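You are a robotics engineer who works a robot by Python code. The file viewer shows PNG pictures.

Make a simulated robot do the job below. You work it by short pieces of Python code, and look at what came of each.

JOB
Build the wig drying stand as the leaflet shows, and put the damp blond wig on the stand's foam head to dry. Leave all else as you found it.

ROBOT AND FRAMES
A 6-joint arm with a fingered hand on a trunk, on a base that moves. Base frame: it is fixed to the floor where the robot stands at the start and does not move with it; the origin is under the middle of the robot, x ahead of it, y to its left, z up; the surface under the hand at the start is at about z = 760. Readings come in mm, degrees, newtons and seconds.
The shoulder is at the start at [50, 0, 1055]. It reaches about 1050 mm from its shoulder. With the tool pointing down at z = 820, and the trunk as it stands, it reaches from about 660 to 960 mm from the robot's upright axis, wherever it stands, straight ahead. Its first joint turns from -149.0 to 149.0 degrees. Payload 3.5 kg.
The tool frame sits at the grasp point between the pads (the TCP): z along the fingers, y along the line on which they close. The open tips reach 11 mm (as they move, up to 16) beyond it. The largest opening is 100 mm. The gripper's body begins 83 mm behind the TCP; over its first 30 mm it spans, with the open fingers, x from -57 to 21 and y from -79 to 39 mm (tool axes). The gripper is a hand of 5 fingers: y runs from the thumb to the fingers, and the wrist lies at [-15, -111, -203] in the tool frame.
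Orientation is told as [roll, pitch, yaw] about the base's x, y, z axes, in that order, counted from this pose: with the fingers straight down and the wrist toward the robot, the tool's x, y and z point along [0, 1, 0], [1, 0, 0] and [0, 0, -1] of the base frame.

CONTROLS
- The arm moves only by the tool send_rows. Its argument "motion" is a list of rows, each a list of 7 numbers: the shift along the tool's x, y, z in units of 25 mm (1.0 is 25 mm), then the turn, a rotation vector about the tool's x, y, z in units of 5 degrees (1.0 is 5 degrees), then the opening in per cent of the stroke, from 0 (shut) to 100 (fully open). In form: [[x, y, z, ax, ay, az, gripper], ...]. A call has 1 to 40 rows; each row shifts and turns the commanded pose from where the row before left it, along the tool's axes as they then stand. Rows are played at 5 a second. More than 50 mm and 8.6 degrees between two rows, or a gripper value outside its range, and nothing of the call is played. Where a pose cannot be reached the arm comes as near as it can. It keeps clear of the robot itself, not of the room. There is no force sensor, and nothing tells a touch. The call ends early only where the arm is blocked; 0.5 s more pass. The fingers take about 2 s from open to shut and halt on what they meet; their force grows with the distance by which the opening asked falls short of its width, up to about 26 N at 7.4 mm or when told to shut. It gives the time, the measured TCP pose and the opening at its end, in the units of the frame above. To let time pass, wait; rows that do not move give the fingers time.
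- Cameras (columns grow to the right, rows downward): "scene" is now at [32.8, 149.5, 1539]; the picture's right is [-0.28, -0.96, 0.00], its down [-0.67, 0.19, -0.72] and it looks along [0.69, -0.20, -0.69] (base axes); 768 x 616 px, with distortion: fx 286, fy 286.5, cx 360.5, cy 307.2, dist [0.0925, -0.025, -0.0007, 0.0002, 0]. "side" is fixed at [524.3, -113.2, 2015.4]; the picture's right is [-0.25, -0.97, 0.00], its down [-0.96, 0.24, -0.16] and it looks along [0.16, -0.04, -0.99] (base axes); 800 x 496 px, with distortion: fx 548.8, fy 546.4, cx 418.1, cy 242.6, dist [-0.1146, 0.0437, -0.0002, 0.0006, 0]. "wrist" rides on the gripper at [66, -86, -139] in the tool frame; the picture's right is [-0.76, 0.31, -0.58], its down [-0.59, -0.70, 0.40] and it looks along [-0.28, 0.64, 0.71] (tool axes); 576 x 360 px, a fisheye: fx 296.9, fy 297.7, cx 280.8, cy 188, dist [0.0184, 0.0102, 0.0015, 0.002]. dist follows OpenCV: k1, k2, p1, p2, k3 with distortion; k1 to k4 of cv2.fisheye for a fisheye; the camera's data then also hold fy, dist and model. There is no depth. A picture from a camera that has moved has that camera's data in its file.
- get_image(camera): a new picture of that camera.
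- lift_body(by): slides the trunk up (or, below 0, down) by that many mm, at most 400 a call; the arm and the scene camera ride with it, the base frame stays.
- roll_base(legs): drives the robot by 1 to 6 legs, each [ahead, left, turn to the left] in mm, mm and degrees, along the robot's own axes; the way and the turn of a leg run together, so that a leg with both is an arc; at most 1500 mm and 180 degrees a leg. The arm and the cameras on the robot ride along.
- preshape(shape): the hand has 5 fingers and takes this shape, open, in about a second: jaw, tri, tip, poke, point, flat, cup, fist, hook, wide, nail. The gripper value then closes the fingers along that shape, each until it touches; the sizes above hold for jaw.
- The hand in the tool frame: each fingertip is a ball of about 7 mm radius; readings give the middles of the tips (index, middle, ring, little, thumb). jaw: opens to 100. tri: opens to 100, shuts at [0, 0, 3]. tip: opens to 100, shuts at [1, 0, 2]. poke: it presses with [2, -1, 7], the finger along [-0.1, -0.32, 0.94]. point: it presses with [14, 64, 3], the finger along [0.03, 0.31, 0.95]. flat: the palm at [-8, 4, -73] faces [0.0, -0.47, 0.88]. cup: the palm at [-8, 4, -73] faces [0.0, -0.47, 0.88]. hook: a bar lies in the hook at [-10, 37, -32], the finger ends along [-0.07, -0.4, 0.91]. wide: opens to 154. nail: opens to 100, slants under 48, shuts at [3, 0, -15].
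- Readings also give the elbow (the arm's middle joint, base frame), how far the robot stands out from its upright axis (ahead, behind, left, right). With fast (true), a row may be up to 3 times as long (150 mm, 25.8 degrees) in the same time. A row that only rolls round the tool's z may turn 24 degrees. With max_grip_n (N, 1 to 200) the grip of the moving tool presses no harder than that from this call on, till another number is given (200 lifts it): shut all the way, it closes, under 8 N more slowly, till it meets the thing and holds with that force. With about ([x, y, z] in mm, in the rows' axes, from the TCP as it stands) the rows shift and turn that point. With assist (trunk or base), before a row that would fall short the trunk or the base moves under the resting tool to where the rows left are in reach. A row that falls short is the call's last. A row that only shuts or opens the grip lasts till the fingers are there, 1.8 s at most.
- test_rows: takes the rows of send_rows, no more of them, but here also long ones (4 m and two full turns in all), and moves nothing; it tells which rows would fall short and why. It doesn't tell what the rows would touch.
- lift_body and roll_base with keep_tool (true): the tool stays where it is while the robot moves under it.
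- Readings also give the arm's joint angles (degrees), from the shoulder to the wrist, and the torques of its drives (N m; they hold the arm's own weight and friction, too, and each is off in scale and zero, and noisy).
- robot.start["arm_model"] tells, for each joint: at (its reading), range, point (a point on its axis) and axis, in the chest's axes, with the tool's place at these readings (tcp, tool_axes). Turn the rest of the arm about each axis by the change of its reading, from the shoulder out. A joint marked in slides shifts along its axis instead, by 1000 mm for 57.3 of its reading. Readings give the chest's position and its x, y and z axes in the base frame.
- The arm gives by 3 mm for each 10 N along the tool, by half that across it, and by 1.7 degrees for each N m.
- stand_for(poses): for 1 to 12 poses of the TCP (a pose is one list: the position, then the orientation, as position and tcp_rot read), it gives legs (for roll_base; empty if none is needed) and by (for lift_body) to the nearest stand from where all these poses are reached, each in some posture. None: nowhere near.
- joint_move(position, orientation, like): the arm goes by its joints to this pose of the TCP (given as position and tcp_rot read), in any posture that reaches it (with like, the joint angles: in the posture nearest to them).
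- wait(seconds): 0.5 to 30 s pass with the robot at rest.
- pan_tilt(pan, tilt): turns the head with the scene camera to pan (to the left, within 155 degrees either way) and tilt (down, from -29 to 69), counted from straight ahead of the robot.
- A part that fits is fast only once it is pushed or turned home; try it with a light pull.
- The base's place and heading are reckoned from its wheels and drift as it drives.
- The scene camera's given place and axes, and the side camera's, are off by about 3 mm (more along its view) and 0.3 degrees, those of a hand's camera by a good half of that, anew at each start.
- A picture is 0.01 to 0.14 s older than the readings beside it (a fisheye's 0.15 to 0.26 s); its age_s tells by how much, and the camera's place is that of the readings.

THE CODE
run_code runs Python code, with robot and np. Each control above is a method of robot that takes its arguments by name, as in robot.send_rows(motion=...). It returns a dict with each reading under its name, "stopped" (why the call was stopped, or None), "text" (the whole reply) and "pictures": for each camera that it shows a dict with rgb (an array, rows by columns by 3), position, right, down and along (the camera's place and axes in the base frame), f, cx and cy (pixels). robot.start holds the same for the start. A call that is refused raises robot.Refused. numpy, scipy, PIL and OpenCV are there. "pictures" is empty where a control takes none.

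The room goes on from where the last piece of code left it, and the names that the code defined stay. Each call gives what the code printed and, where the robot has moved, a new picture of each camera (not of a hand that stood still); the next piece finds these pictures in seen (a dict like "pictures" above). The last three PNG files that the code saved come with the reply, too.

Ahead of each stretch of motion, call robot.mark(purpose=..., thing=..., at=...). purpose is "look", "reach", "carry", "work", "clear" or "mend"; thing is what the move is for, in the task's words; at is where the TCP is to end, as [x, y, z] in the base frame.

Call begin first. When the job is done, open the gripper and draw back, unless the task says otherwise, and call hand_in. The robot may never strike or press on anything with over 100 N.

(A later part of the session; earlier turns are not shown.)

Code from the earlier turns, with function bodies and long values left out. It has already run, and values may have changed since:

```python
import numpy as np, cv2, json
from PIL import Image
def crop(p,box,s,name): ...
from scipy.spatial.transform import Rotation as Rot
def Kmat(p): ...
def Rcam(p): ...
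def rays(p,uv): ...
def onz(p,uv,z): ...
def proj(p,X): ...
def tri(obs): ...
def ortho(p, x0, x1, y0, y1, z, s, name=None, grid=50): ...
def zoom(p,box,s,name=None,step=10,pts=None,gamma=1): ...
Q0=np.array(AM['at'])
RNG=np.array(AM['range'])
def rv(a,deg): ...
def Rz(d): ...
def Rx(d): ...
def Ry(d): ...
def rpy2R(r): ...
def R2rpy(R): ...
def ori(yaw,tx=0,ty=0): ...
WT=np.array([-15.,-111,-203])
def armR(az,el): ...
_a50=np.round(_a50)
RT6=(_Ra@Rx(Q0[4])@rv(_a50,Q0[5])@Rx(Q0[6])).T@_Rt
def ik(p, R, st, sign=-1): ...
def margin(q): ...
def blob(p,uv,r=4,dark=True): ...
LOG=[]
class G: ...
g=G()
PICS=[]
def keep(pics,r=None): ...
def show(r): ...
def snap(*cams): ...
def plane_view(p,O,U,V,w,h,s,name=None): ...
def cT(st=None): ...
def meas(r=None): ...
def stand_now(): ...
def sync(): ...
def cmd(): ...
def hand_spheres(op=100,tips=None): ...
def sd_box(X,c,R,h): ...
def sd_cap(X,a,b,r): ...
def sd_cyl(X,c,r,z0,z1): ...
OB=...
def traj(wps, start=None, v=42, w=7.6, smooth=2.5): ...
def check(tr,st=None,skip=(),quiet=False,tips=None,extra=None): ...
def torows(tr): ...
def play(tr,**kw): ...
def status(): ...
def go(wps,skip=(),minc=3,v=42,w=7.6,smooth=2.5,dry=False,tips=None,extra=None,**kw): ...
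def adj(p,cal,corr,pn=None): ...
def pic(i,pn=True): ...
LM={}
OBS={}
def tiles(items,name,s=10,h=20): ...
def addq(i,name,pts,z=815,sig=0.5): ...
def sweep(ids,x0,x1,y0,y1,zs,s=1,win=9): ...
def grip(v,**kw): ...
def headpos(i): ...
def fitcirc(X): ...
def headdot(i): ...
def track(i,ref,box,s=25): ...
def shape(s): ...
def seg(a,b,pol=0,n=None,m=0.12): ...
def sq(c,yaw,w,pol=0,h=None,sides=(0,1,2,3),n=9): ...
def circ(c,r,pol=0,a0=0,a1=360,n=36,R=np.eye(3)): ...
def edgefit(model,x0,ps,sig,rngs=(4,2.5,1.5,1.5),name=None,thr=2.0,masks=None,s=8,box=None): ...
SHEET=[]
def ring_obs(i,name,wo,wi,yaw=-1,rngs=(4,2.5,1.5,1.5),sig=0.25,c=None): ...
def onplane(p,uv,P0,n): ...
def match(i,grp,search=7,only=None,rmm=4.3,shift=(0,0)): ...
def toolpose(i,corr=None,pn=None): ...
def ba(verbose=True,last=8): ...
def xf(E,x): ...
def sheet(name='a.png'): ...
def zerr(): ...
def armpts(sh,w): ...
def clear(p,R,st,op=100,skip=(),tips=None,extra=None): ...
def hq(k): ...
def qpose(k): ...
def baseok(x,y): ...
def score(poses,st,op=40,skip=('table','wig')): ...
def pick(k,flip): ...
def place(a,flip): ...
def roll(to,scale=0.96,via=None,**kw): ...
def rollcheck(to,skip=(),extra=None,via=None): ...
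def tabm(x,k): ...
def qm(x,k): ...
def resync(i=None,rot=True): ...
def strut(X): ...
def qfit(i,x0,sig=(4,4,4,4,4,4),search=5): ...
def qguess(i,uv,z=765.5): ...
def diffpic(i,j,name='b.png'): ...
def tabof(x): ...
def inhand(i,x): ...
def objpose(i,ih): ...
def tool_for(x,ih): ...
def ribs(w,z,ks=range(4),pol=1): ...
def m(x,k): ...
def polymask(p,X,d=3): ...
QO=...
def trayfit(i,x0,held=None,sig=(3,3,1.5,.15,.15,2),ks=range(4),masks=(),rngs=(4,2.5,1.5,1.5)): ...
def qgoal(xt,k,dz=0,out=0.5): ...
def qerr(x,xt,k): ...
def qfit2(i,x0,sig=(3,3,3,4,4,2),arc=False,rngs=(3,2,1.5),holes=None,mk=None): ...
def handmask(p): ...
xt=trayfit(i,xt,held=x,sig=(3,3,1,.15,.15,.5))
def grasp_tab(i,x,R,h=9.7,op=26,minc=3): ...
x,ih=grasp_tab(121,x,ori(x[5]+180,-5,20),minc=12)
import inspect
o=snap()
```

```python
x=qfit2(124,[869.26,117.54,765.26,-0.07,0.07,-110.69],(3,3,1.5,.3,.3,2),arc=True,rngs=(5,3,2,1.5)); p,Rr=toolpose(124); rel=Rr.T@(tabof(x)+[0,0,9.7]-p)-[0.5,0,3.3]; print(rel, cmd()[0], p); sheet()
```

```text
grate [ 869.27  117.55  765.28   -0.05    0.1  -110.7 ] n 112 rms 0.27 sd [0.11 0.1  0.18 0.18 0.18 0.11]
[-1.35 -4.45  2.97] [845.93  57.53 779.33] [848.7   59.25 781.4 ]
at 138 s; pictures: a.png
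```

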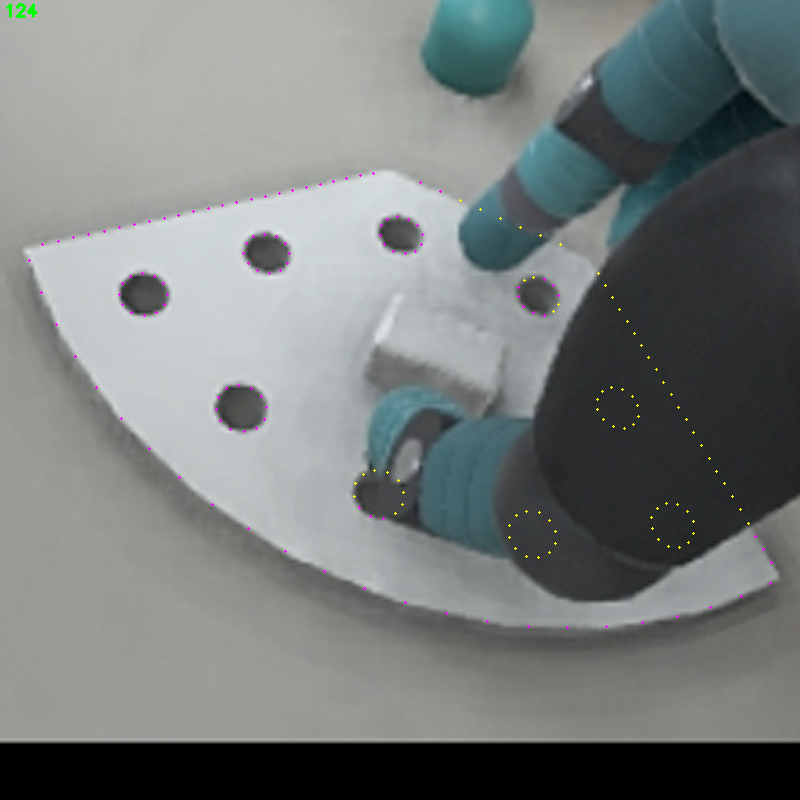

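```python
resync(124); p,R=cmd(); pt=p+R@(rel*np.array([1,1,0.85]))
robot.mark(purpose='reach',thing='second quarter grate',at=[float(v) for v in pt])
go([(pt,None,None,7)],skip=('table',),smooth=1)
i=snap('wrist')['wrist']; x=qfit2(i,x,(3,3,1.5,.3,.3,2),arc=True,rngs=(5,3,2,1.5)); p,Rr=toolpose(i); rel=Rr.T@(tabof(x)+[0,0,9.7]-p)-[0.5,0,3.3]; print(rel)
if np.abs(rel).max()<2 and g.fit['n']>60:
    grip(0); i=snap('wrist')['wrist']; x=qfit2(i,x,(2,2,1.5,2,2,3),arc=True); ih=inhand(i,x); print(ih[0])
sheet()
```

```text
rows 2 margin 7.1 jump 0 qmin [-27.  71.   0.  18.  49. -59. -59.] qmax [-27.  71.   0.  18.  49. -59. -59.] {'leaflet': 25, 'spike': 41}
t 139.2 at [847.5  55.9 778.7] err [-0.1  0.7  0.5] rerr [-0.04 -0.09  0.09] w 25.3 tq [-1.22, 16.6, 2.33, -7.37, 0.13, -0.07, -0.18] chest z 1213.4
pics {'wrist': 127}
grate [ 868.53  117.44  765.45   -0.21   -0.15 -110.61] n 111 rms 0.26 sd [0.12 0.13 0.18 0.18 0.2  0.12]
[ 0.23 -0.95  0.49]
t 140.3 at [847.7  55.2 778.9] err [ 0.1 -0.   0.7] rerr [ 0.13  0.06 -0.09] w 16.2 tq [-1.27, 17.22, 2.34, -6.26, 0.47, 0.34, -0.21] chest z 1213.0
  tips [[0.0, 16.6, 2.9], [-9.0, -11.1, -31.6], [-24.0, -17.3, -40.9], [-33.0, -15.6, -48.6], [2.3, -9.3, 3.3]]
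pics {'wrist': 128}
grate [ 869.02  121.1   764.89   -0.21   -0.14 -110.4 ] n 111 rms 0.24 sd [0.13 0.12 0.19 0.19 0.2  0.12]
[-3.21 67.71 20.11]
at 140 s; pictures: scene, wrist, side, a.png
```

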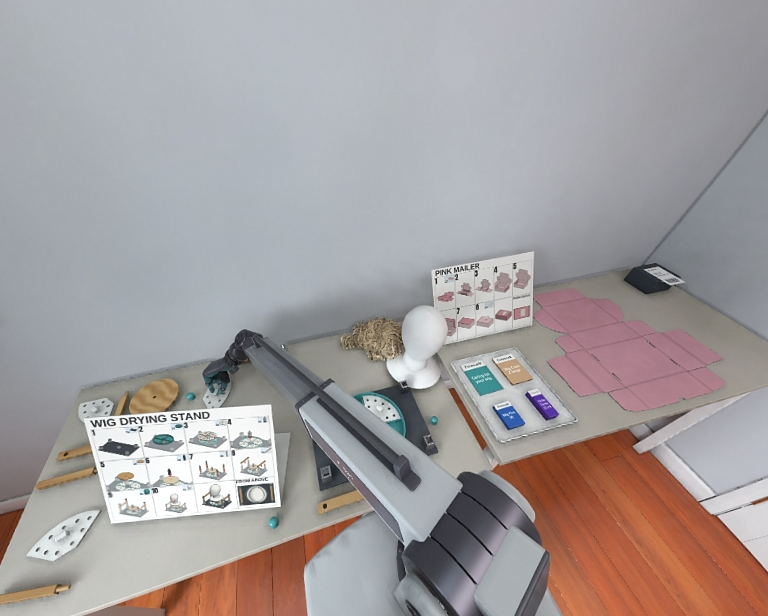

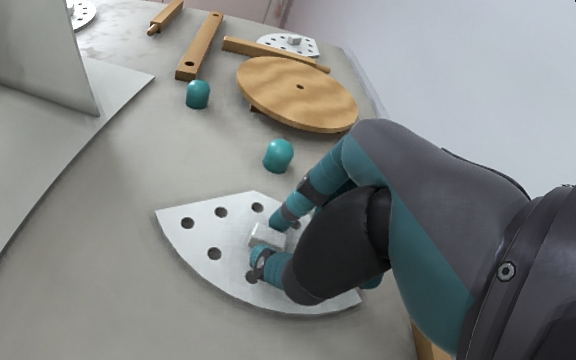

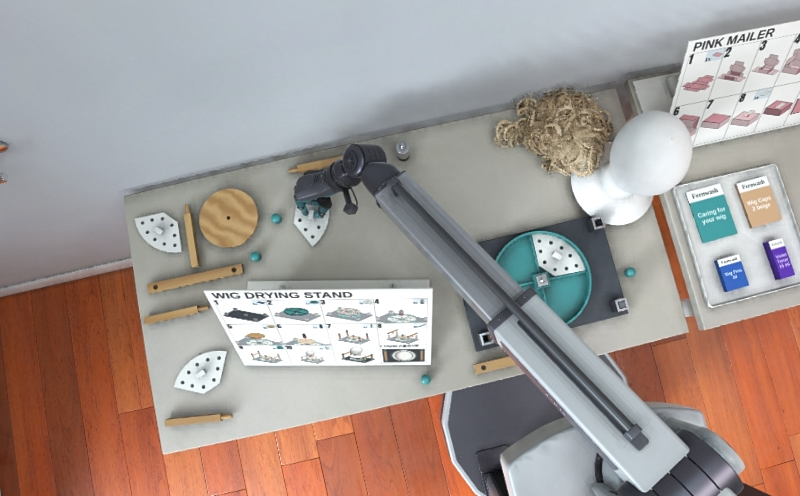

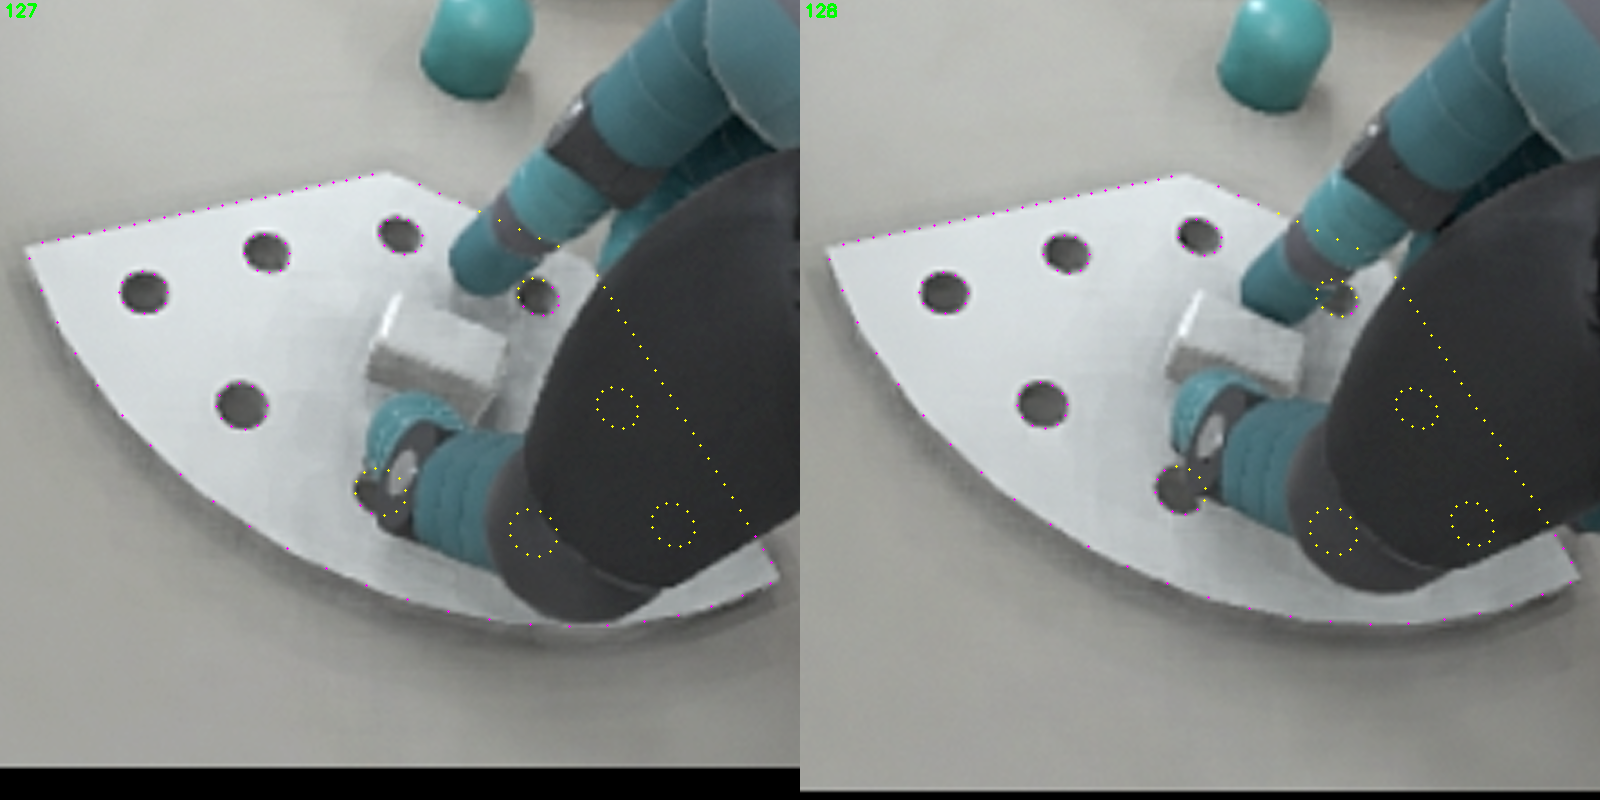

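```python
def qextra(ih): 
    X=QO[:,:3]@ih[1].T+ih[0]; return np.c_[X,np.full(len(X),3.)]
print(QO.shape, xt)
pg,Rg=tool_for(qgoal(xt,-135,dz=30,out=-1),ih); print(pg,R2rpy(Rg))
pm=np.array([800,-270,890.])
for st in [(-20,0),(-40,0),(-60,-20),(0,40),(-30,60)]:
    s=[st[0],st[1],-0.9,1213]
    x4=np.r_[qpose('q4')[0],0,0,qpose('q4')[1]]
    t4=tabof(x4)+[0,0,13]
    R4=ori(x4[5],-5,20)
    Rk=Rz(xt[5]+45-x4[5])@R4
    print(st,'mid',np.round(score([(pm,Rg)],s,16)),'q2 goal',np.round(score([(pg,Rg),(pg-[0,0,30],Rg)],s,16)),'q4',np.round(score([(t4,R4),(t4+[0,0,60],R4)],s,26)),'q4 goal',np.round(score([(tabof(qgoal(xt,45))+[0,0,13],Rk),(tabof(qgoal(xt,45))+[0,0,50],Rk)],s,16)))
p,R=cmd()
tr=go([(p+[0,0,25],R,0,12),(p+[-10,-30,90],R,0,30),(pm,Rg,0)],skip=('table',),extra=qextra(ih),dry=True)
```

```text
(28, 7) [ 564.13 -408.01  797.32   -0.25   -0.04   -3.44]
[ 514.99 -455.51  827.86] [19.9  -5.15 40.83]
(-20, 0) mid [-13.   0.] q2 goal [  9. 130.] q4 [21. 27.] q4 goal [  9. 110.]
(-40, 0) mid [-19.   0.] q2 goal [  5. 130.] q4 [26. 27.] q4 goal [  5. 110.]
(-60, -20) mid [-22.   0.] q2 goal [  6. 130.] q4 [27. 27.] q4 goal [  4. 110.]
(0, 40) mid [-14.   0.] q2 goal [  2. 130.] q4 [ 9. 27.] q4 goal [  5. 110.]
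(-30, 60) mid [-26.   0.] q2 goal [-6.  0.] q4 [15. 27.] q4 goal [-6.  0.]
rows 15 margin 7.7 jump 3 qmin [-27.  71.   0.   5.  47. -64. -59.] qmax [ -1.  76.   0.  18.  49. -59. -54.] {'leaflet': 26, 'column': 45, 'spike': 25}
at 140 s; pictures: none, as the robot has not moved
```

```python
def between(pose,a,b,op=16,n=9,extra=None,skip=('table','wig')):
    m=1e9;c={}
    for s in np.linspace(0,1,n):
        st=np.array(a,float)*(1-s)+np.array(b,float)*s
        m=min(m,margin(ik(*pose,st)[0]))
        for k,v in clear(*pose,st,op,skip,None,extra).items(): c[k]=min(c.get(k,1e9),v)
    k=min(c,key=c.get); return round(m,1),k,round(c[k])
s0=stand_now(); sA=[-15,0,-0.9,1213]
for pm in [(740,-230,880),(720,-210,880),(730,-260,870),(750,-200,880),(740,-300,880),(720,-250,860),(760,-240,900)]:
    print(pm,between((np.array(pm,float),Rg),s0,sA,extra=qextra(ih)))
```

```text
(740, -230, 880) (np.float64(11.1), 'leaflet', 103)
(720, -210, 880) (np.float64(6.3), 'struts', 84)
(730, -260, 870) (np.float64(8.2), 'struts', 103)
(750, -200, 880) (np.float64(12.9), 'leaflet', 80)
(740, -300, 880) (np.float64(-0.9), 'head', 123)
(720, -250, 860) (np.float64(7.4), 'struts', 95)
(760, -240, 900) (np.float64(5.1), 'leaflet', 108)
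at 140 s; pictures: none, as the robot has not moved
```

```python
pm=np.array([742,-228,880.]); p,R=cmd()
robot.mark(purpose='carry',thing='second quarter grate',at=[float(v) for v in pg])
go([(p+[0,0,25],R,0,12),(p+[-10,-30,90],R,0,30),(pm,Rg,0)],skip=('table',),extra=qextra(ih))
o=snap('wrist','side'); i=o['wrist']; x=qfit2(i,objpose(i,ih),(3,3,3,6,6,5),arc=True,rngs=(6,4,2,1.5)); ih2=inhand(i,x); print(ih2[0]); sheet()
if g.fit['n']>60:
    ih=ih2
    r=roll((-15,0),keep_tool=True)
    o=snap()
```

```text
rows 14 margin 7.7 jump 3 qmin [-27.  71.   0.   2.  47. -63. -59.] qmax [ -6.  76.   0.  18.  49. -55. -53.] {'leaflet': 26, 'spike': 43}
t 143.7 at [ 743.  -228.   879.1] err [ 1.  -0.  -0.9] rerr [ 0.09 -0.25 -0.09] w 13.7 tq [-0.56, 14.22, 2.28, -9.1, 0.87, 0.0, -0.08] chest z 1213.0
pics {'wrist': 129, 'side': 130}
grate [ 792.19 -176.43  867.98    0.27    0.42 -136.33] n 98 rms 0.23 sd [0.15 0.22 0.24 0.22 0.24 0.15]
[ 0.57 69.55 19.07]
stand 3 [  -8.3  -15.3   -0.2 1213.4] None
t 152.8 at [ 746.3 -219.6  877.3] err [0. 0. 0.] rerr [0. 0. 0.] w 13.3 tq [-0.37, 21.07, 2.3, -6.12, 1.11, -0.26, -0.08] chest z 1213.4
pics {'wrist': 131, 'side': 132, 'scene': 133}
at 153 s; pictures: scene, wrist, side, a.png
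```

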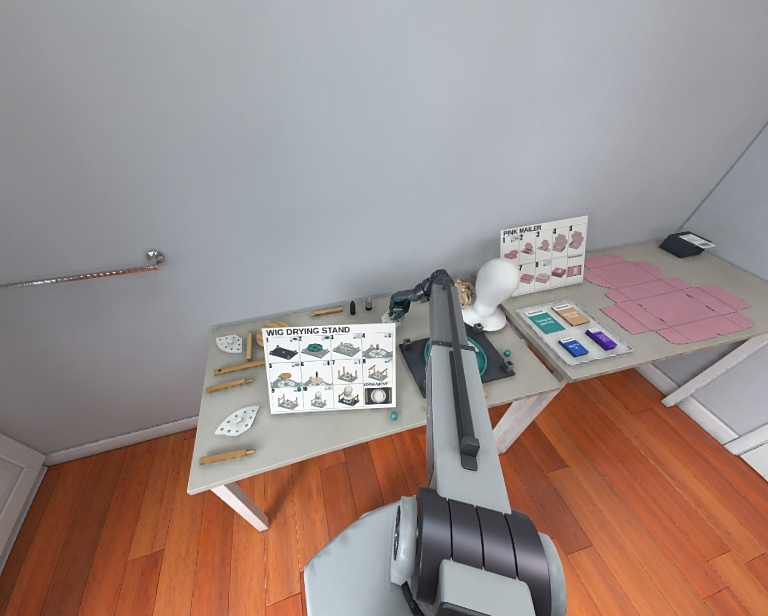

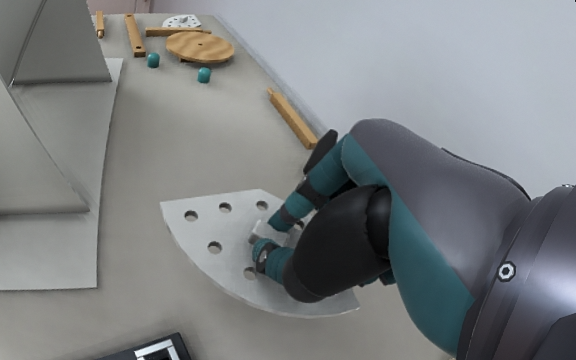

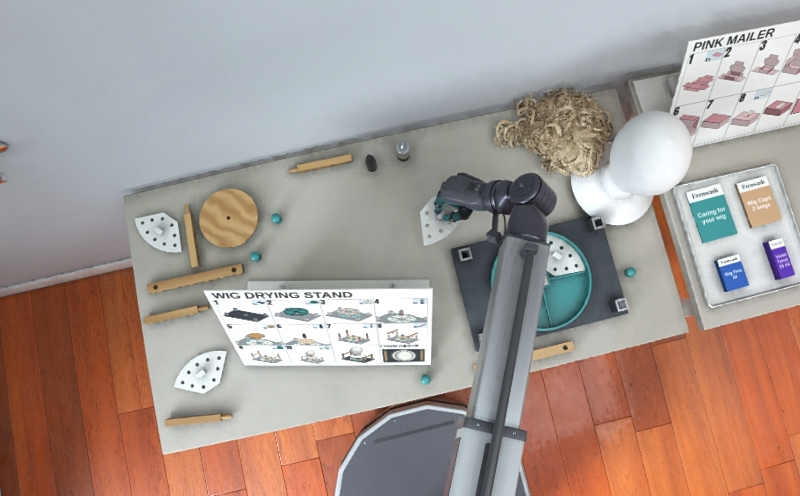

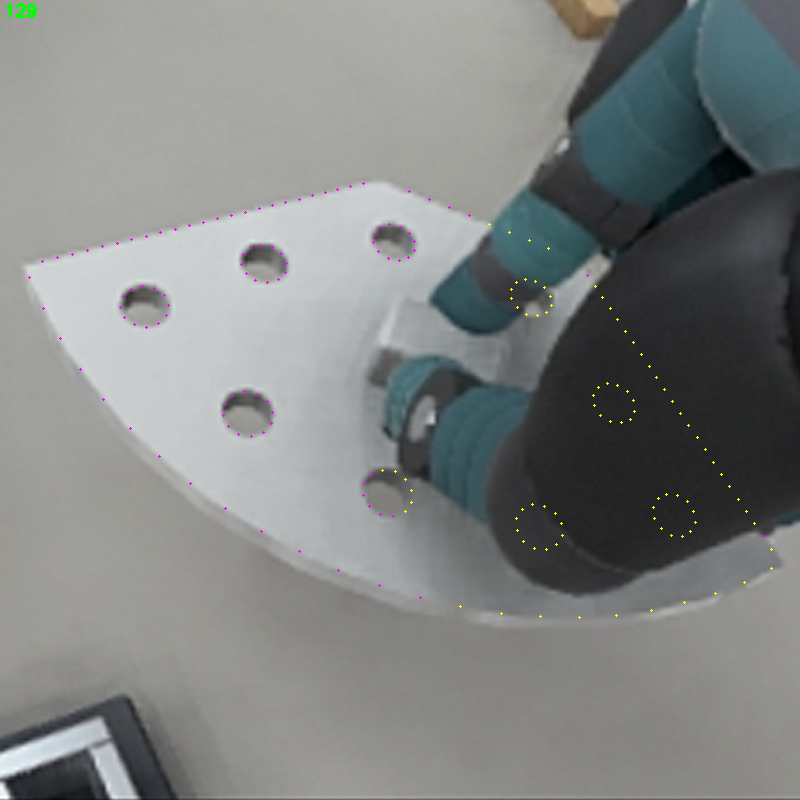

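```python
print([n for n in LM if '_' not in n], sorted({n.split('_')[0] for n in LM if '_' in n}))
match(133,'q4',search=6); match(133,'q3',search=6); match(131,'q3',search=8); match(131,'dh',search=8); match(131,'r2',search=8)
ba(last=3)
ims=[]
for i,box in ((133,(180,270,540,480)),(131,(0,0,360,210))):
    p=pic(i); X=np.array([LM[n] for n in LM if n.split('_')[0] in('q3','q4','r1','r2','dh','BL','FL','FR','BR')]); ims.append(zoom(p,box,4,None,20,pts=proj(p,X)))
Image.fromarray(np.vstack(ims)).save('a.png')
```

```text
['BL.a', 'BL.b', 'BL.c', 'BL.d', 'FL.a', 'FL.b', 'FL.c', 'FL.d', 'PG.a', 'PG.b', 'PG.c', 'PG.d', 'FR.a', 'FR.b', 'FR.c', 'FR.d', 'HB.a', 'HB.b', 'HB.c', 'HB.d', 'BL', 'FL', 'FR', 'PG', 'HB', 'BR', 'LTR', 'LTL'] ['dh', 'q1', 'q2', 'q3', 'q4', 'r1', 'r2']
match 133 q4 9 of 9 [ 5.8 -3.   1.5]
match 133 q3 9 of 9 [ 4.3 -2.5  1. ]
match 131 q3 2 of 9 [ 1.2 -6.5  5. ]
match 131 dh 1 of 1 [ 0.4 -1.5 -0.5]
match 131 r2 2 of 2 [ 1.1 -1.  -1. ]
wrist cal [-0.01 -0.2   0.22  1.14  1.7  -2.49] stand 3 [ 2.57  3.61 -0.37]
 sd wrist [0.07 0.08 0.07 0.69 0.64 0.95] side [-0.04  0.03  0.06 -1.18  2.19  3.  ]
 pic 121 wrist 5 rms 0.26 pn [-0.08  0.03  0.08 -0.32 -0.29 -0.72] []
 pic 131 wrist 5 rms 5.16 pn [ 0.05 -0.01  0.02 -0.16  0.15  0.25] [('q3_2', 7.7), ('q3_8', 8.6)]
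 pic 133 scene 18 rms 0.35 pn [-0.05 -0.02 -0.03  0.16 -0.15  0.  ] []
 touch HB [0.72 0.46 0.75]
at 153 s; pictures: a.png
```

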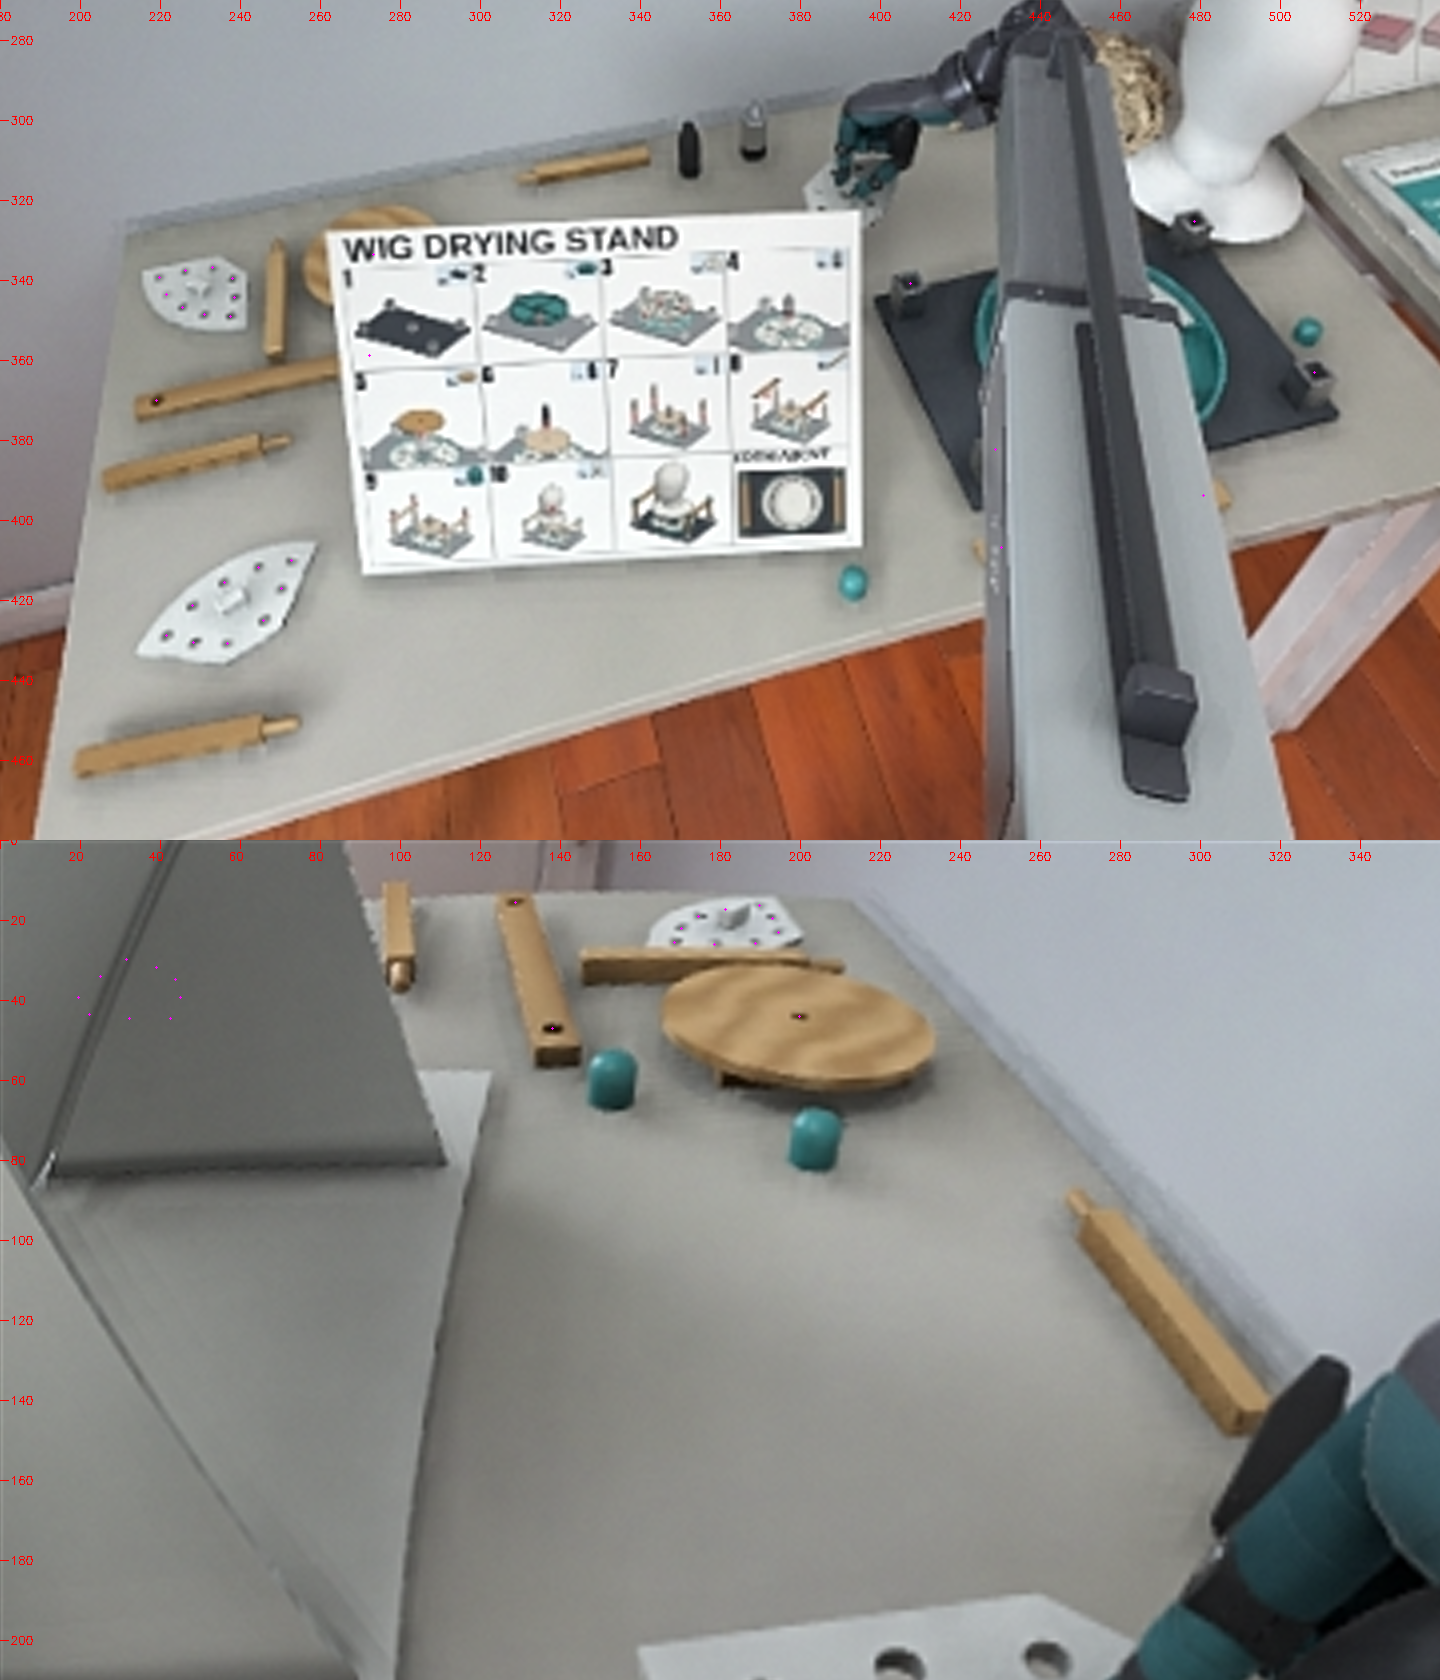

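```python
for n in ('q3_2','q3_8'): OBS.pop((131,n))
ba(False)
x=qfit2(131,objpose(131,ih),(3,3,3,6,6,5),arc=False,rngs=(4,2,1.5)); ih=inhand(131,x); SHEET.clear()
resync(131)
pg,Rg=tool_for(qgoal(xt,-135,dz=25,out=-1),ih)
robot.mark(purpose='carry',thing='second quarter grate',at=[float(v) for v in pg])
go([(pg+[15,15,35],Rg,0),(pg,Rg,0,20)],skip=('table',),extra=qextra(ih))
i=snap('wrist','side')['wrist']; x=qfit2(i,objpose(i,ih),(2,2,2,3,3,3),rngs=(4,2,1.5)); ih=inhand(i,x)
q1=qgoal(xt,-45)
xt2=trayfit(i,xt,held=x,masks=[q1]); qerr(x,xt2,-135); sheet()
```

```text
wrist cal [-0.02 -0.2   0.22  1.17  1.69 -2.46] stand 3 [ 2.69  3.63 -0.35]
grate [ 802.62 -179.52  866.81   -0.23    1.54 -142.79] n 85 rms 0.26 sd [0.21 0.29 0.37 0.31 0.33 0.16]
rows 12 margin 15.4 jump 3 qmin [ 28.  74.   0.  15.  38. -99. -95.] qmax [ 53.  78.   0.  16.  47. -83. -72.] {}
t 154.8 at [ 697.1 -274.3  873.8] err [182.9 183.2  52.1] rerr [ 0.58 -0.6  -3.28] w 14.6 tq [-1.1, 20.49, 2.34, -6.84, 1.1, -0.23, -0.12] chest z 1213.4
pics {'wrist': 134, 'side': 135}
grate [ 748.14 -224.3   862.69    0.69    3.02 -137.93] n 84 rms 0.25 sd [0.18 0.25 0.34 0.31 0.34 0.13]
numpy/_core/fromnumeric.py:3860: RuntimeWarning: Mean of empty slice.
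  return _methods._mean(a, axis=axis, dtype=dtype,
numpy/_core/_methods.py:144: RuntimeWarning: invalid value encountered in scalar divide
  ret = ret.dtype.type(ret / rcount)
tray [ 564.13 -408.01  797.32   -0.25   -0.04   -3.44] n 0 rms nan sd [3.   3.   1.5  0.15 0.15 2.  ]
corner errors (radial, side, up): [[-260.8, -14.7, 75.5], [-259.6, -14.7, 73.7], [-260.1, -15.2, 77.3], [-260.2, -14.5, 73.1]]
at 155 s; pictures: scene, wrist, side, a.png
```

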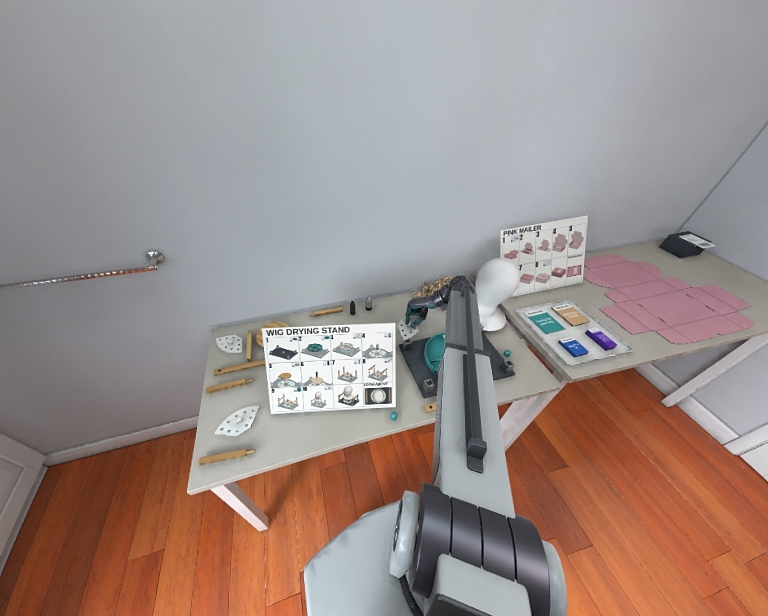

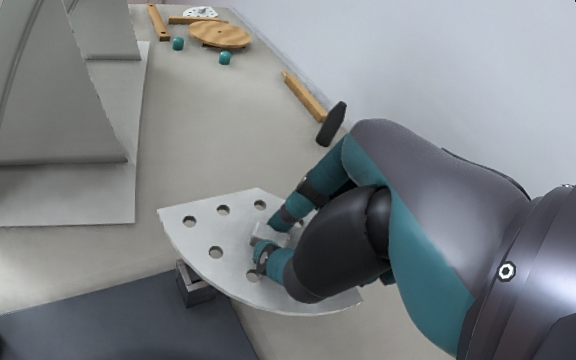

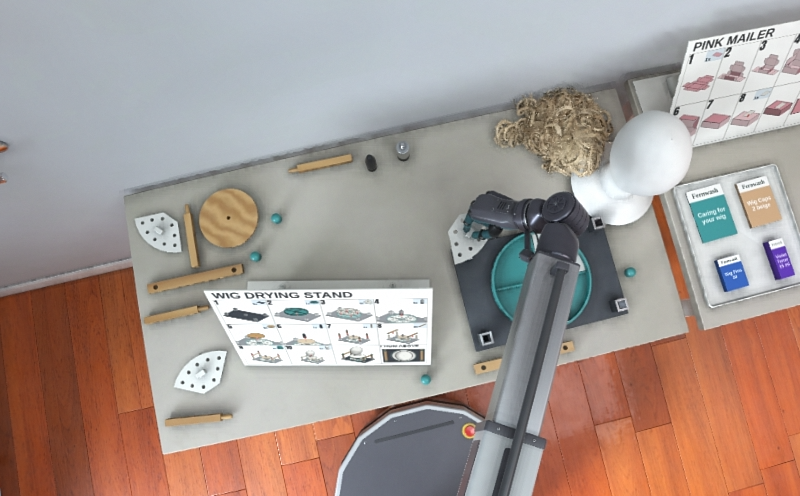

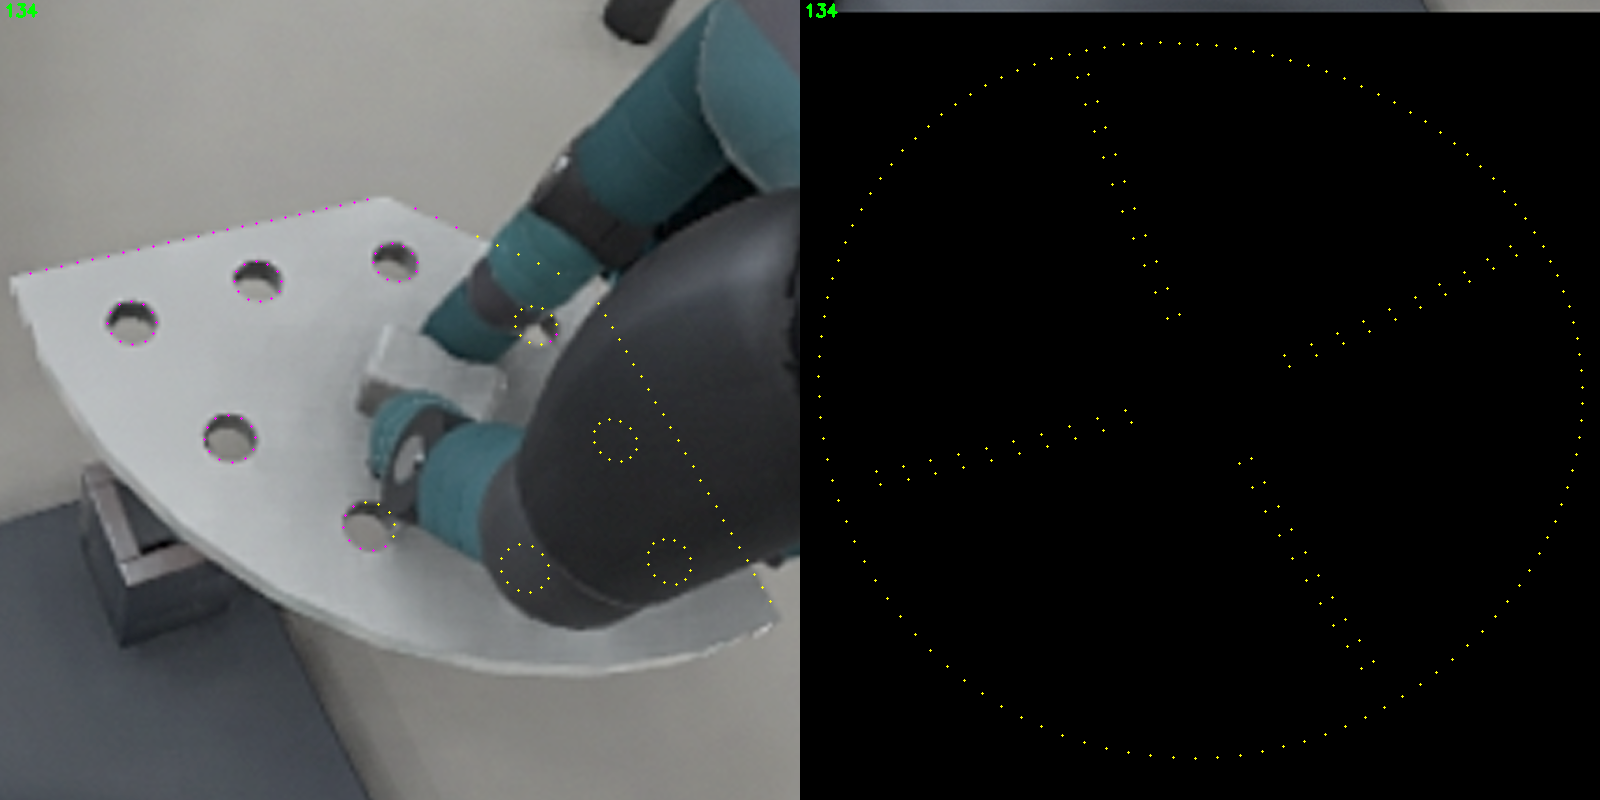

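```python
print(LOG[-1]['text']); print(RNG)
```

```text
time_s: 154.8
position: [696.1, -273.7, 873.8]
tcp_rot: [19.8, -4.7, 42.7]
gripper_width: 14.6
shape: tip
fingertips: [[1.2, 14.6, 2.9], [-9.0, -15.6, -49.3], [-22.5, -19.3, -56.4], [-33.1, -16.6, -63.2], [1.4, -6.5, 2.4]]
joint angles: [32.8, 77.4, 0.0, 15.6, 45.3, -86.5, -75.9]
joint torques: [-1.1, 20.49, 2.34, -6.84, 1.1, -0.23, -0.12]
elbow: [575.5, -370.4, 1069.4]
out of reach, approached as far as the arm can: row 4 (row 4: the arm would meet the robot's body; short by 42.0 mm and 1.0 degrees)
joints allow a turn about the tool's z of: [180.0, 0.0]
trunk travel left (down, up): [-709.0, 1.0]
robot x, y, heading: [-6.5, -24.5, 0.2]
stands out: [775.0, 328.0, 310.0, 461.0]
chest position: [-9.1, -25.7, 1213.4]
chest axes: [[1.0, 0.0031, 0.0005], [-0.0031, 1.0, 0.0001], [-0.0005, -0.0001, 1.0]]
head pan, tilt: [-16.1, 43.9]
[[-147.  147.]
 [  38.  138.]
 [   0.    0.]
 [   0.   19.]
 [-164.  164.]
 [-115.  115.]
 [-172.  172.]]
at 155 s; pictures: none, as the robot has not moved
```

```python
sync()
J=np.array([l['joint angles'] for l in LOG if 'joint angles' in l]); print(J.min(0),J.max(0))
def test(wps,**kw):
    tr=traj(wps,**kw); r=robot.test_rows(motion=torows(tr[:40])); return r
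r=test([(pg+[15,15,35],Rg,0),(pg,Rg,0,20)]); print(r['text'])
print(robot.start['arm_model'])
```

```text
[ -26.5   65.1    0.     1.3  -65.6 -107.8 -150.4] [ 32.8  95.5   0.   18.5  49.5 -28.9 121.1]
would fall short: row 1, 2, 3, 4, 5, 6, 7, 8 (row 1: the arm would meet the robot's body; short by 7.0 mm and 0.0 degrees; no clear posture reaches the last pose from here; it does with the base 71.0 mm ahead and -71.0 to the left; it does with the tool turned by [0.0, -14.0, -4.0] degrees about the base axes; with assist the robot looks for a place from which the rows are in reach)
fingertips at the last pose, as now bent (base frame): [[521.0, -447.0, 820.0], [518.0, -489.0, 864.0], [527.0, -503.0, 865.0], [536.0, -509.0, 868.0], [507.0, -463.0, 819.0]]
{'at': [-37.65, 109.03, 0.0, 8.92, -21.97, -79.03, 36.04], 'range': [[-147.0, 147.0], [38.0, 138.0], [0.0, 0.0], [0.0, 19.0], [-164.0, 164.0], [-115.0, 115.0], [-172.0, 172.0]], 'point': [[50.7, -1.4, -129.7], [50.8, -1.6, 0.3], [320.3, 206.2, 117.8], [451.8, 307.5, 175.1], [451.8, 307.5, 175.1], [526.7, 365.2, 207.7], [565.8, 365.3, 155.8]], 'axis': [[-0.0008, 0.0015, -1.0], [0.6109, -0.7917, -0.0016], [0.0, 0.0, 0.0], [0.7487, 0.577, 0.3263], [0.7487, 0.577, 0.3263], [0.4702, -0.8093, 0.3522], [0.6012, 0.0015, -0.7991]], 'slides': [False, False, False, True, False, False, False], 'tcp': [637.8, 380.6, 4.7], 'tool_axes': [[0.0, 1.0, 0.0019], [1.0, 0.0, -0.0008], [-0.0008, 0.0019, -1.0]]}
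at 155 s; pictures: scene, wrist, side
```

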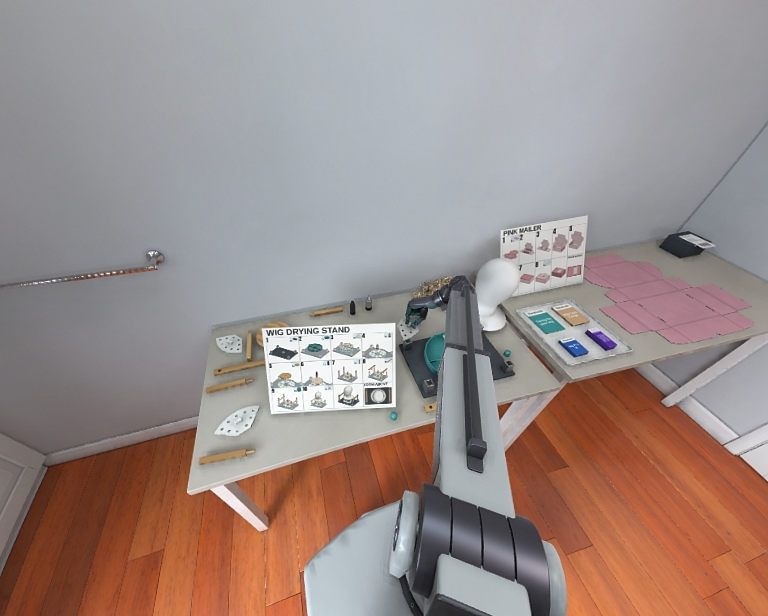

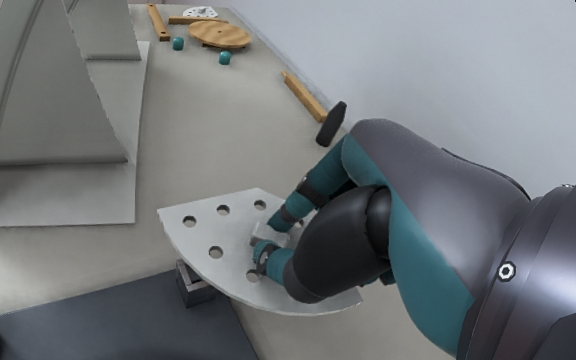

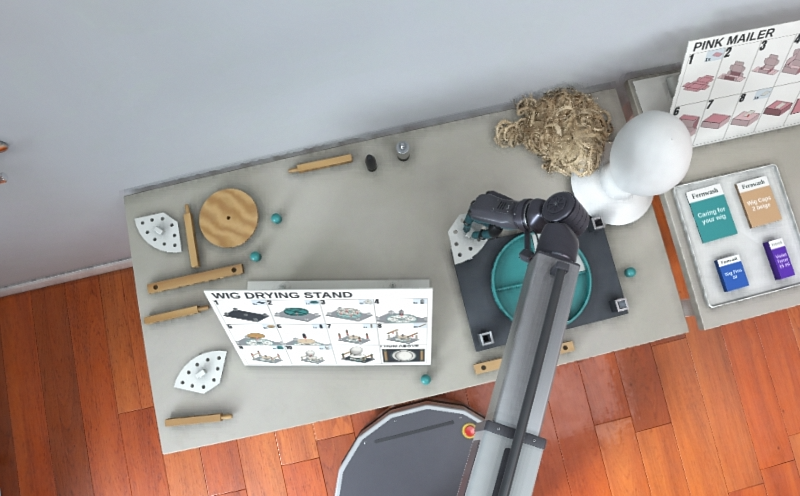

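```python
def fk(q,st):
    Rb=Rz(st[2]); sh=np.array([st[0],st[1],st[3]])+Rb@np.array([50.,0,0]); Ra=armR(-q[0],q[1]-90); L=635.6+(q[3]-Q0[3])/0.0573
    az,el=np.radians(-q[0]),np.radians(q[1]-90); w=sh+Rb@(L*np.array([np.cos(az)*np.cos(el),np.sin(az)*np.cos(el),np.sin(el)]))
    R=Rb@Ra@Rot.from_euler('XYX',[q[4],q[5]*_a50[1],q[6]],degrees=True).as_matrix()@RT6
    return w-R@WT,R
st=stand_now(); qn=ik(*cmd(),st)[0]; print(qn, fk(qn,st)[0], cmd()[0])
def tq(qs):
    tr=[(*fk(q,st),0) for q in qs]; return robot.test_rows(motion=torows(tr))['text'].split('\n')[0]
q0=qn.copy(); q0[5]=-60
print(tq([q0]+[q0+[d,0,0,0,0,0,0] for d in range(5,70,5)])[:250])
import re
for c in range(-165,166,15):
    qa=q0.copy(); qs=[]
    for cc in np.linspace(q0[6],c,12): qa=q0.copy(); qa[6]=cc; qa[5]=-40; qs.append(qa)
    bs=np.arange(-60,-116,-2.5)
    qs+=[np.r_[qa[:5],b,c] for b in bs]
    t=tq(qs); m=re.search(r'fall short: row (\d+)',t)
    print(c, None if not m else (bs[int(m.group(1))-13] if int(m.group(1))>12 else 'early'), t[t.find('('):][:60] if m else '')
```

```text
[ 32.71  77.45   0.    15.58  45.25 -86.4  -76.  ] [ 697.12 -274.3   873.8 ] [ 697.12 -274.3   873.8 ]
every row is in reach
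-165 None 
-150 None 
-135 None 
-120 None 
-105 -107.5 (row 32: the arm would meet the robot's body; short by 8.0 m
-90 -92.5 (row 26: the arm would meet the robot's body; short by 5.0 m
-75 -87.5 (row 24: the arm would meet the robot's body; short by 5.0 m
-60 -97.5 (row 28: the arm would meet the robot's body; short by 13.0 
-45 -112.5 (row 34: the arm would meet the robot's body; short by 6.0 m
-30 None 
-15 None 
0 None 
15 None 
30 None 
45 None 
60 None 
75 None 
90 None 
105 None 
120 None 
135 None 
150 None 
165 None
at 155 s; pictures: scene, wrist, side
```

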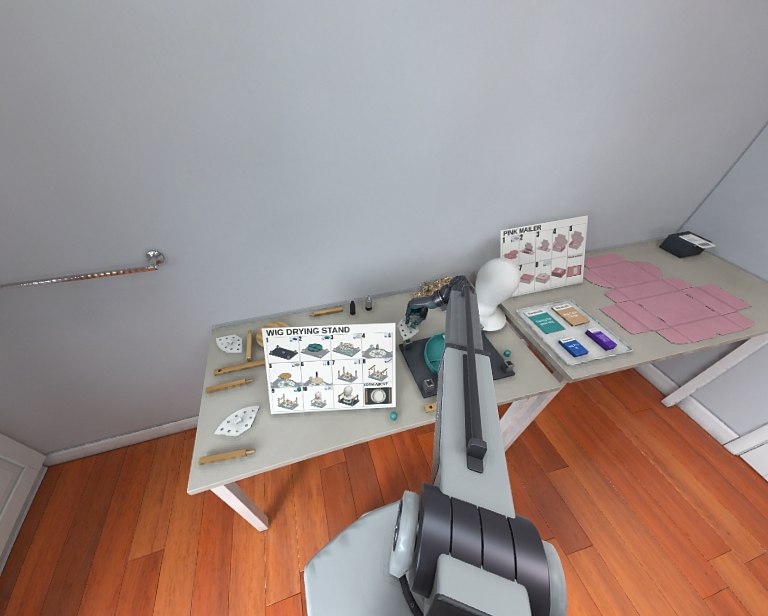

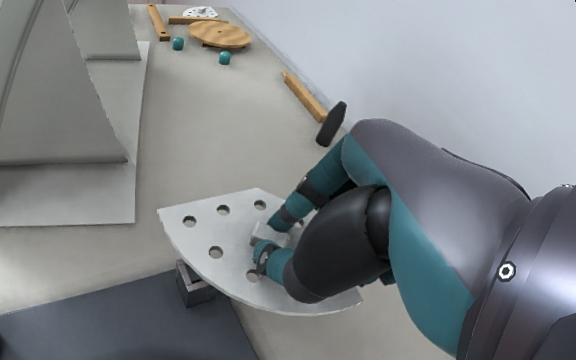

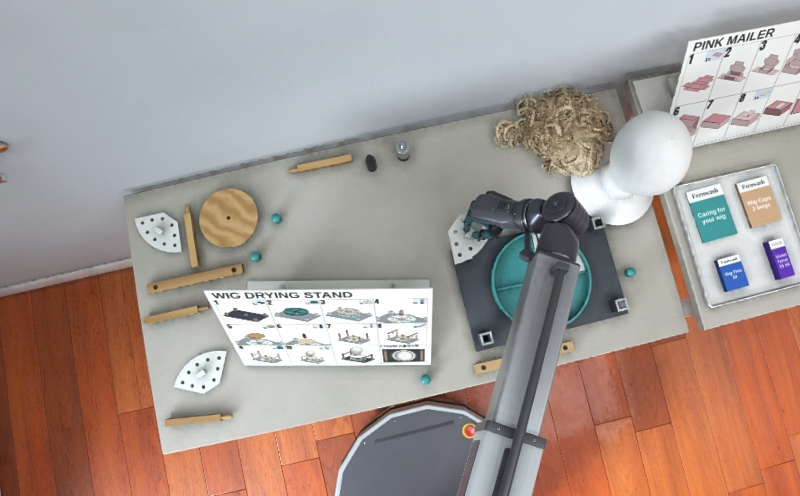

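```python
def margin(q):
    m=np.minimum(q-RNG[:,0],RNG[:,1]-q); m[2]=99; m[3]*=17.45/3
    lim=np.interp(q[6],[-150,-105,-90,-78,-72,-60,-45,0],[-150,-105,-90,-85.5,-85.5,-95,-110,-155])
    return min(m.min(),q[5]-lim)
def play(tr,**kw):
    for i in range(0,len(tr),40):
        part=tr[i:i+40]; r=robot.send_rows(motion=torows(part),**kw); g.last=r; A,t=cT()
        g.po=A.T@(part[-1][0]-t); g.Ro=A.T@part[-1][1]; g.grip=part[-1][2]; LOG.append({k:v for k,v in r.items() if k!='pictures'})
        if r['stopped'] or 'out of reach' in r['text']:
            print('STOPPED',r['text']); sync(); raise RuntimeError('stopped')
    status(); return r
def go(wps,skip=(),minc=3,v=42,w=7.6,smooth=2.5,dry=False,tips=None,extra=None,**kw):
    tr=traj(wps,v=v,w=w,smooth=smooth); m,cl,j=check(tr,skip=skip,tips=tips,extra=extra)
    if dry: return tr
    assert m>0.3 and j<30,'reach'; assert min(cl.values())>minc,'clearance'
    if len(tr)>5:
        t=robot.test_rows(motion=torows(tr[:40]))['text']; assert 'every row is in reach' in t, t
    return play(tr,**kw)
resync(134); ih=inhand(134,x)
pg,Rg=tool_for(qgoal(xt,135,dz=25,out=-1),ih); print(pg,R2rpy(Rg))
tr=go([(pg+[20,10,45],Rg,0),(pg,Rg,0,20)],skip=('table',),extra=qextra(ih),dry=True)
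print(score([tool_for(qgoal(xt,135),ih)],stand_now(),16))
```

```text
[ 515.58 -357.92  823.84] [ 20.5   -1.68 -48.18]
rows 17 margin 0.0 jump 10 qmin [ 33.  65.   0.   1.  25. -85. -75.] qmax [ 43.  77.   0.  15.  47. -27.  -4.] {}
(np.float64(8.711257371224013), 131.72192791406908)
at 155 s; pictures: none, as the robot has not moved
```

```python
p,R=cmd()
robot.mark(purpose='carry',thing='second quarter grate',at=[float(v) for v in pg])
tr=go([(p+[-25,-5,0],Rz(-25)@R,0),(pg+[20,10,45],Rg,0),(pg,Rg,0,20)],skip=('table',),extra=qextra(ih),dry=True)
t=robot.test_rows(motion=torows(tr))['text']; print(t[:100]); assert 'every row' in t
play(tr)
i=snap('wrist','side')['wrist']; x=qfit2(i,objpose(i,ih),(2,2,2,3,3,3),rngs=(4,2,1.5)); ih=inhand(i,x)
q1=qgoal(xt,-45)
xt2=trayfit(i,xt,held=x,masks=[q1]); qerr(x,xt2,135); sheet()
```

```text
rows 17 margin 0.1 jump 10 qmin [ 33.  65.   0.   1.  25. -85. -75.] qmax [ 43.  77.   0.  15.  47. -27.  -4.] {}
every row is in reach
fingertips at the last pose, as now bent (base frame): [[525.0, -368.0, 822.0]
t 158.5 at [ 514.1 -358.4  822.9] err [-1.5 -0.5 -0.9] rerr [ 0.46 -0.39 -0.05] w 15.2 tq [-0.87, 14.18, 2.25, -12.51, 0.37, 0.69, -0.06] chest z 1213.6
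pics {'wrist': 136, 'side': 137}
grate [ 560.03 -411.51  809.23   -0.42   -1.42  127.97] n 89 rms 0.24 sd [0.22 0.13 0.28 0.2  0.22 0.14]
tray [ 564.18 -408.76  795.13   -0.04   -0.11   -2.68] n 78 rms 0.26 sd [0.1  0.06 0.18 0.09 0.1  0.45]
corner errors (radial, side, up): [[5.6, -1.1, 28.8], [-5.5, -0.7, 29.8], [0.2, 3.0, 28.0], [-0.1, -3.1, 30.0]]
at 159 s; pictures: scene, wrist, side, a.png
```

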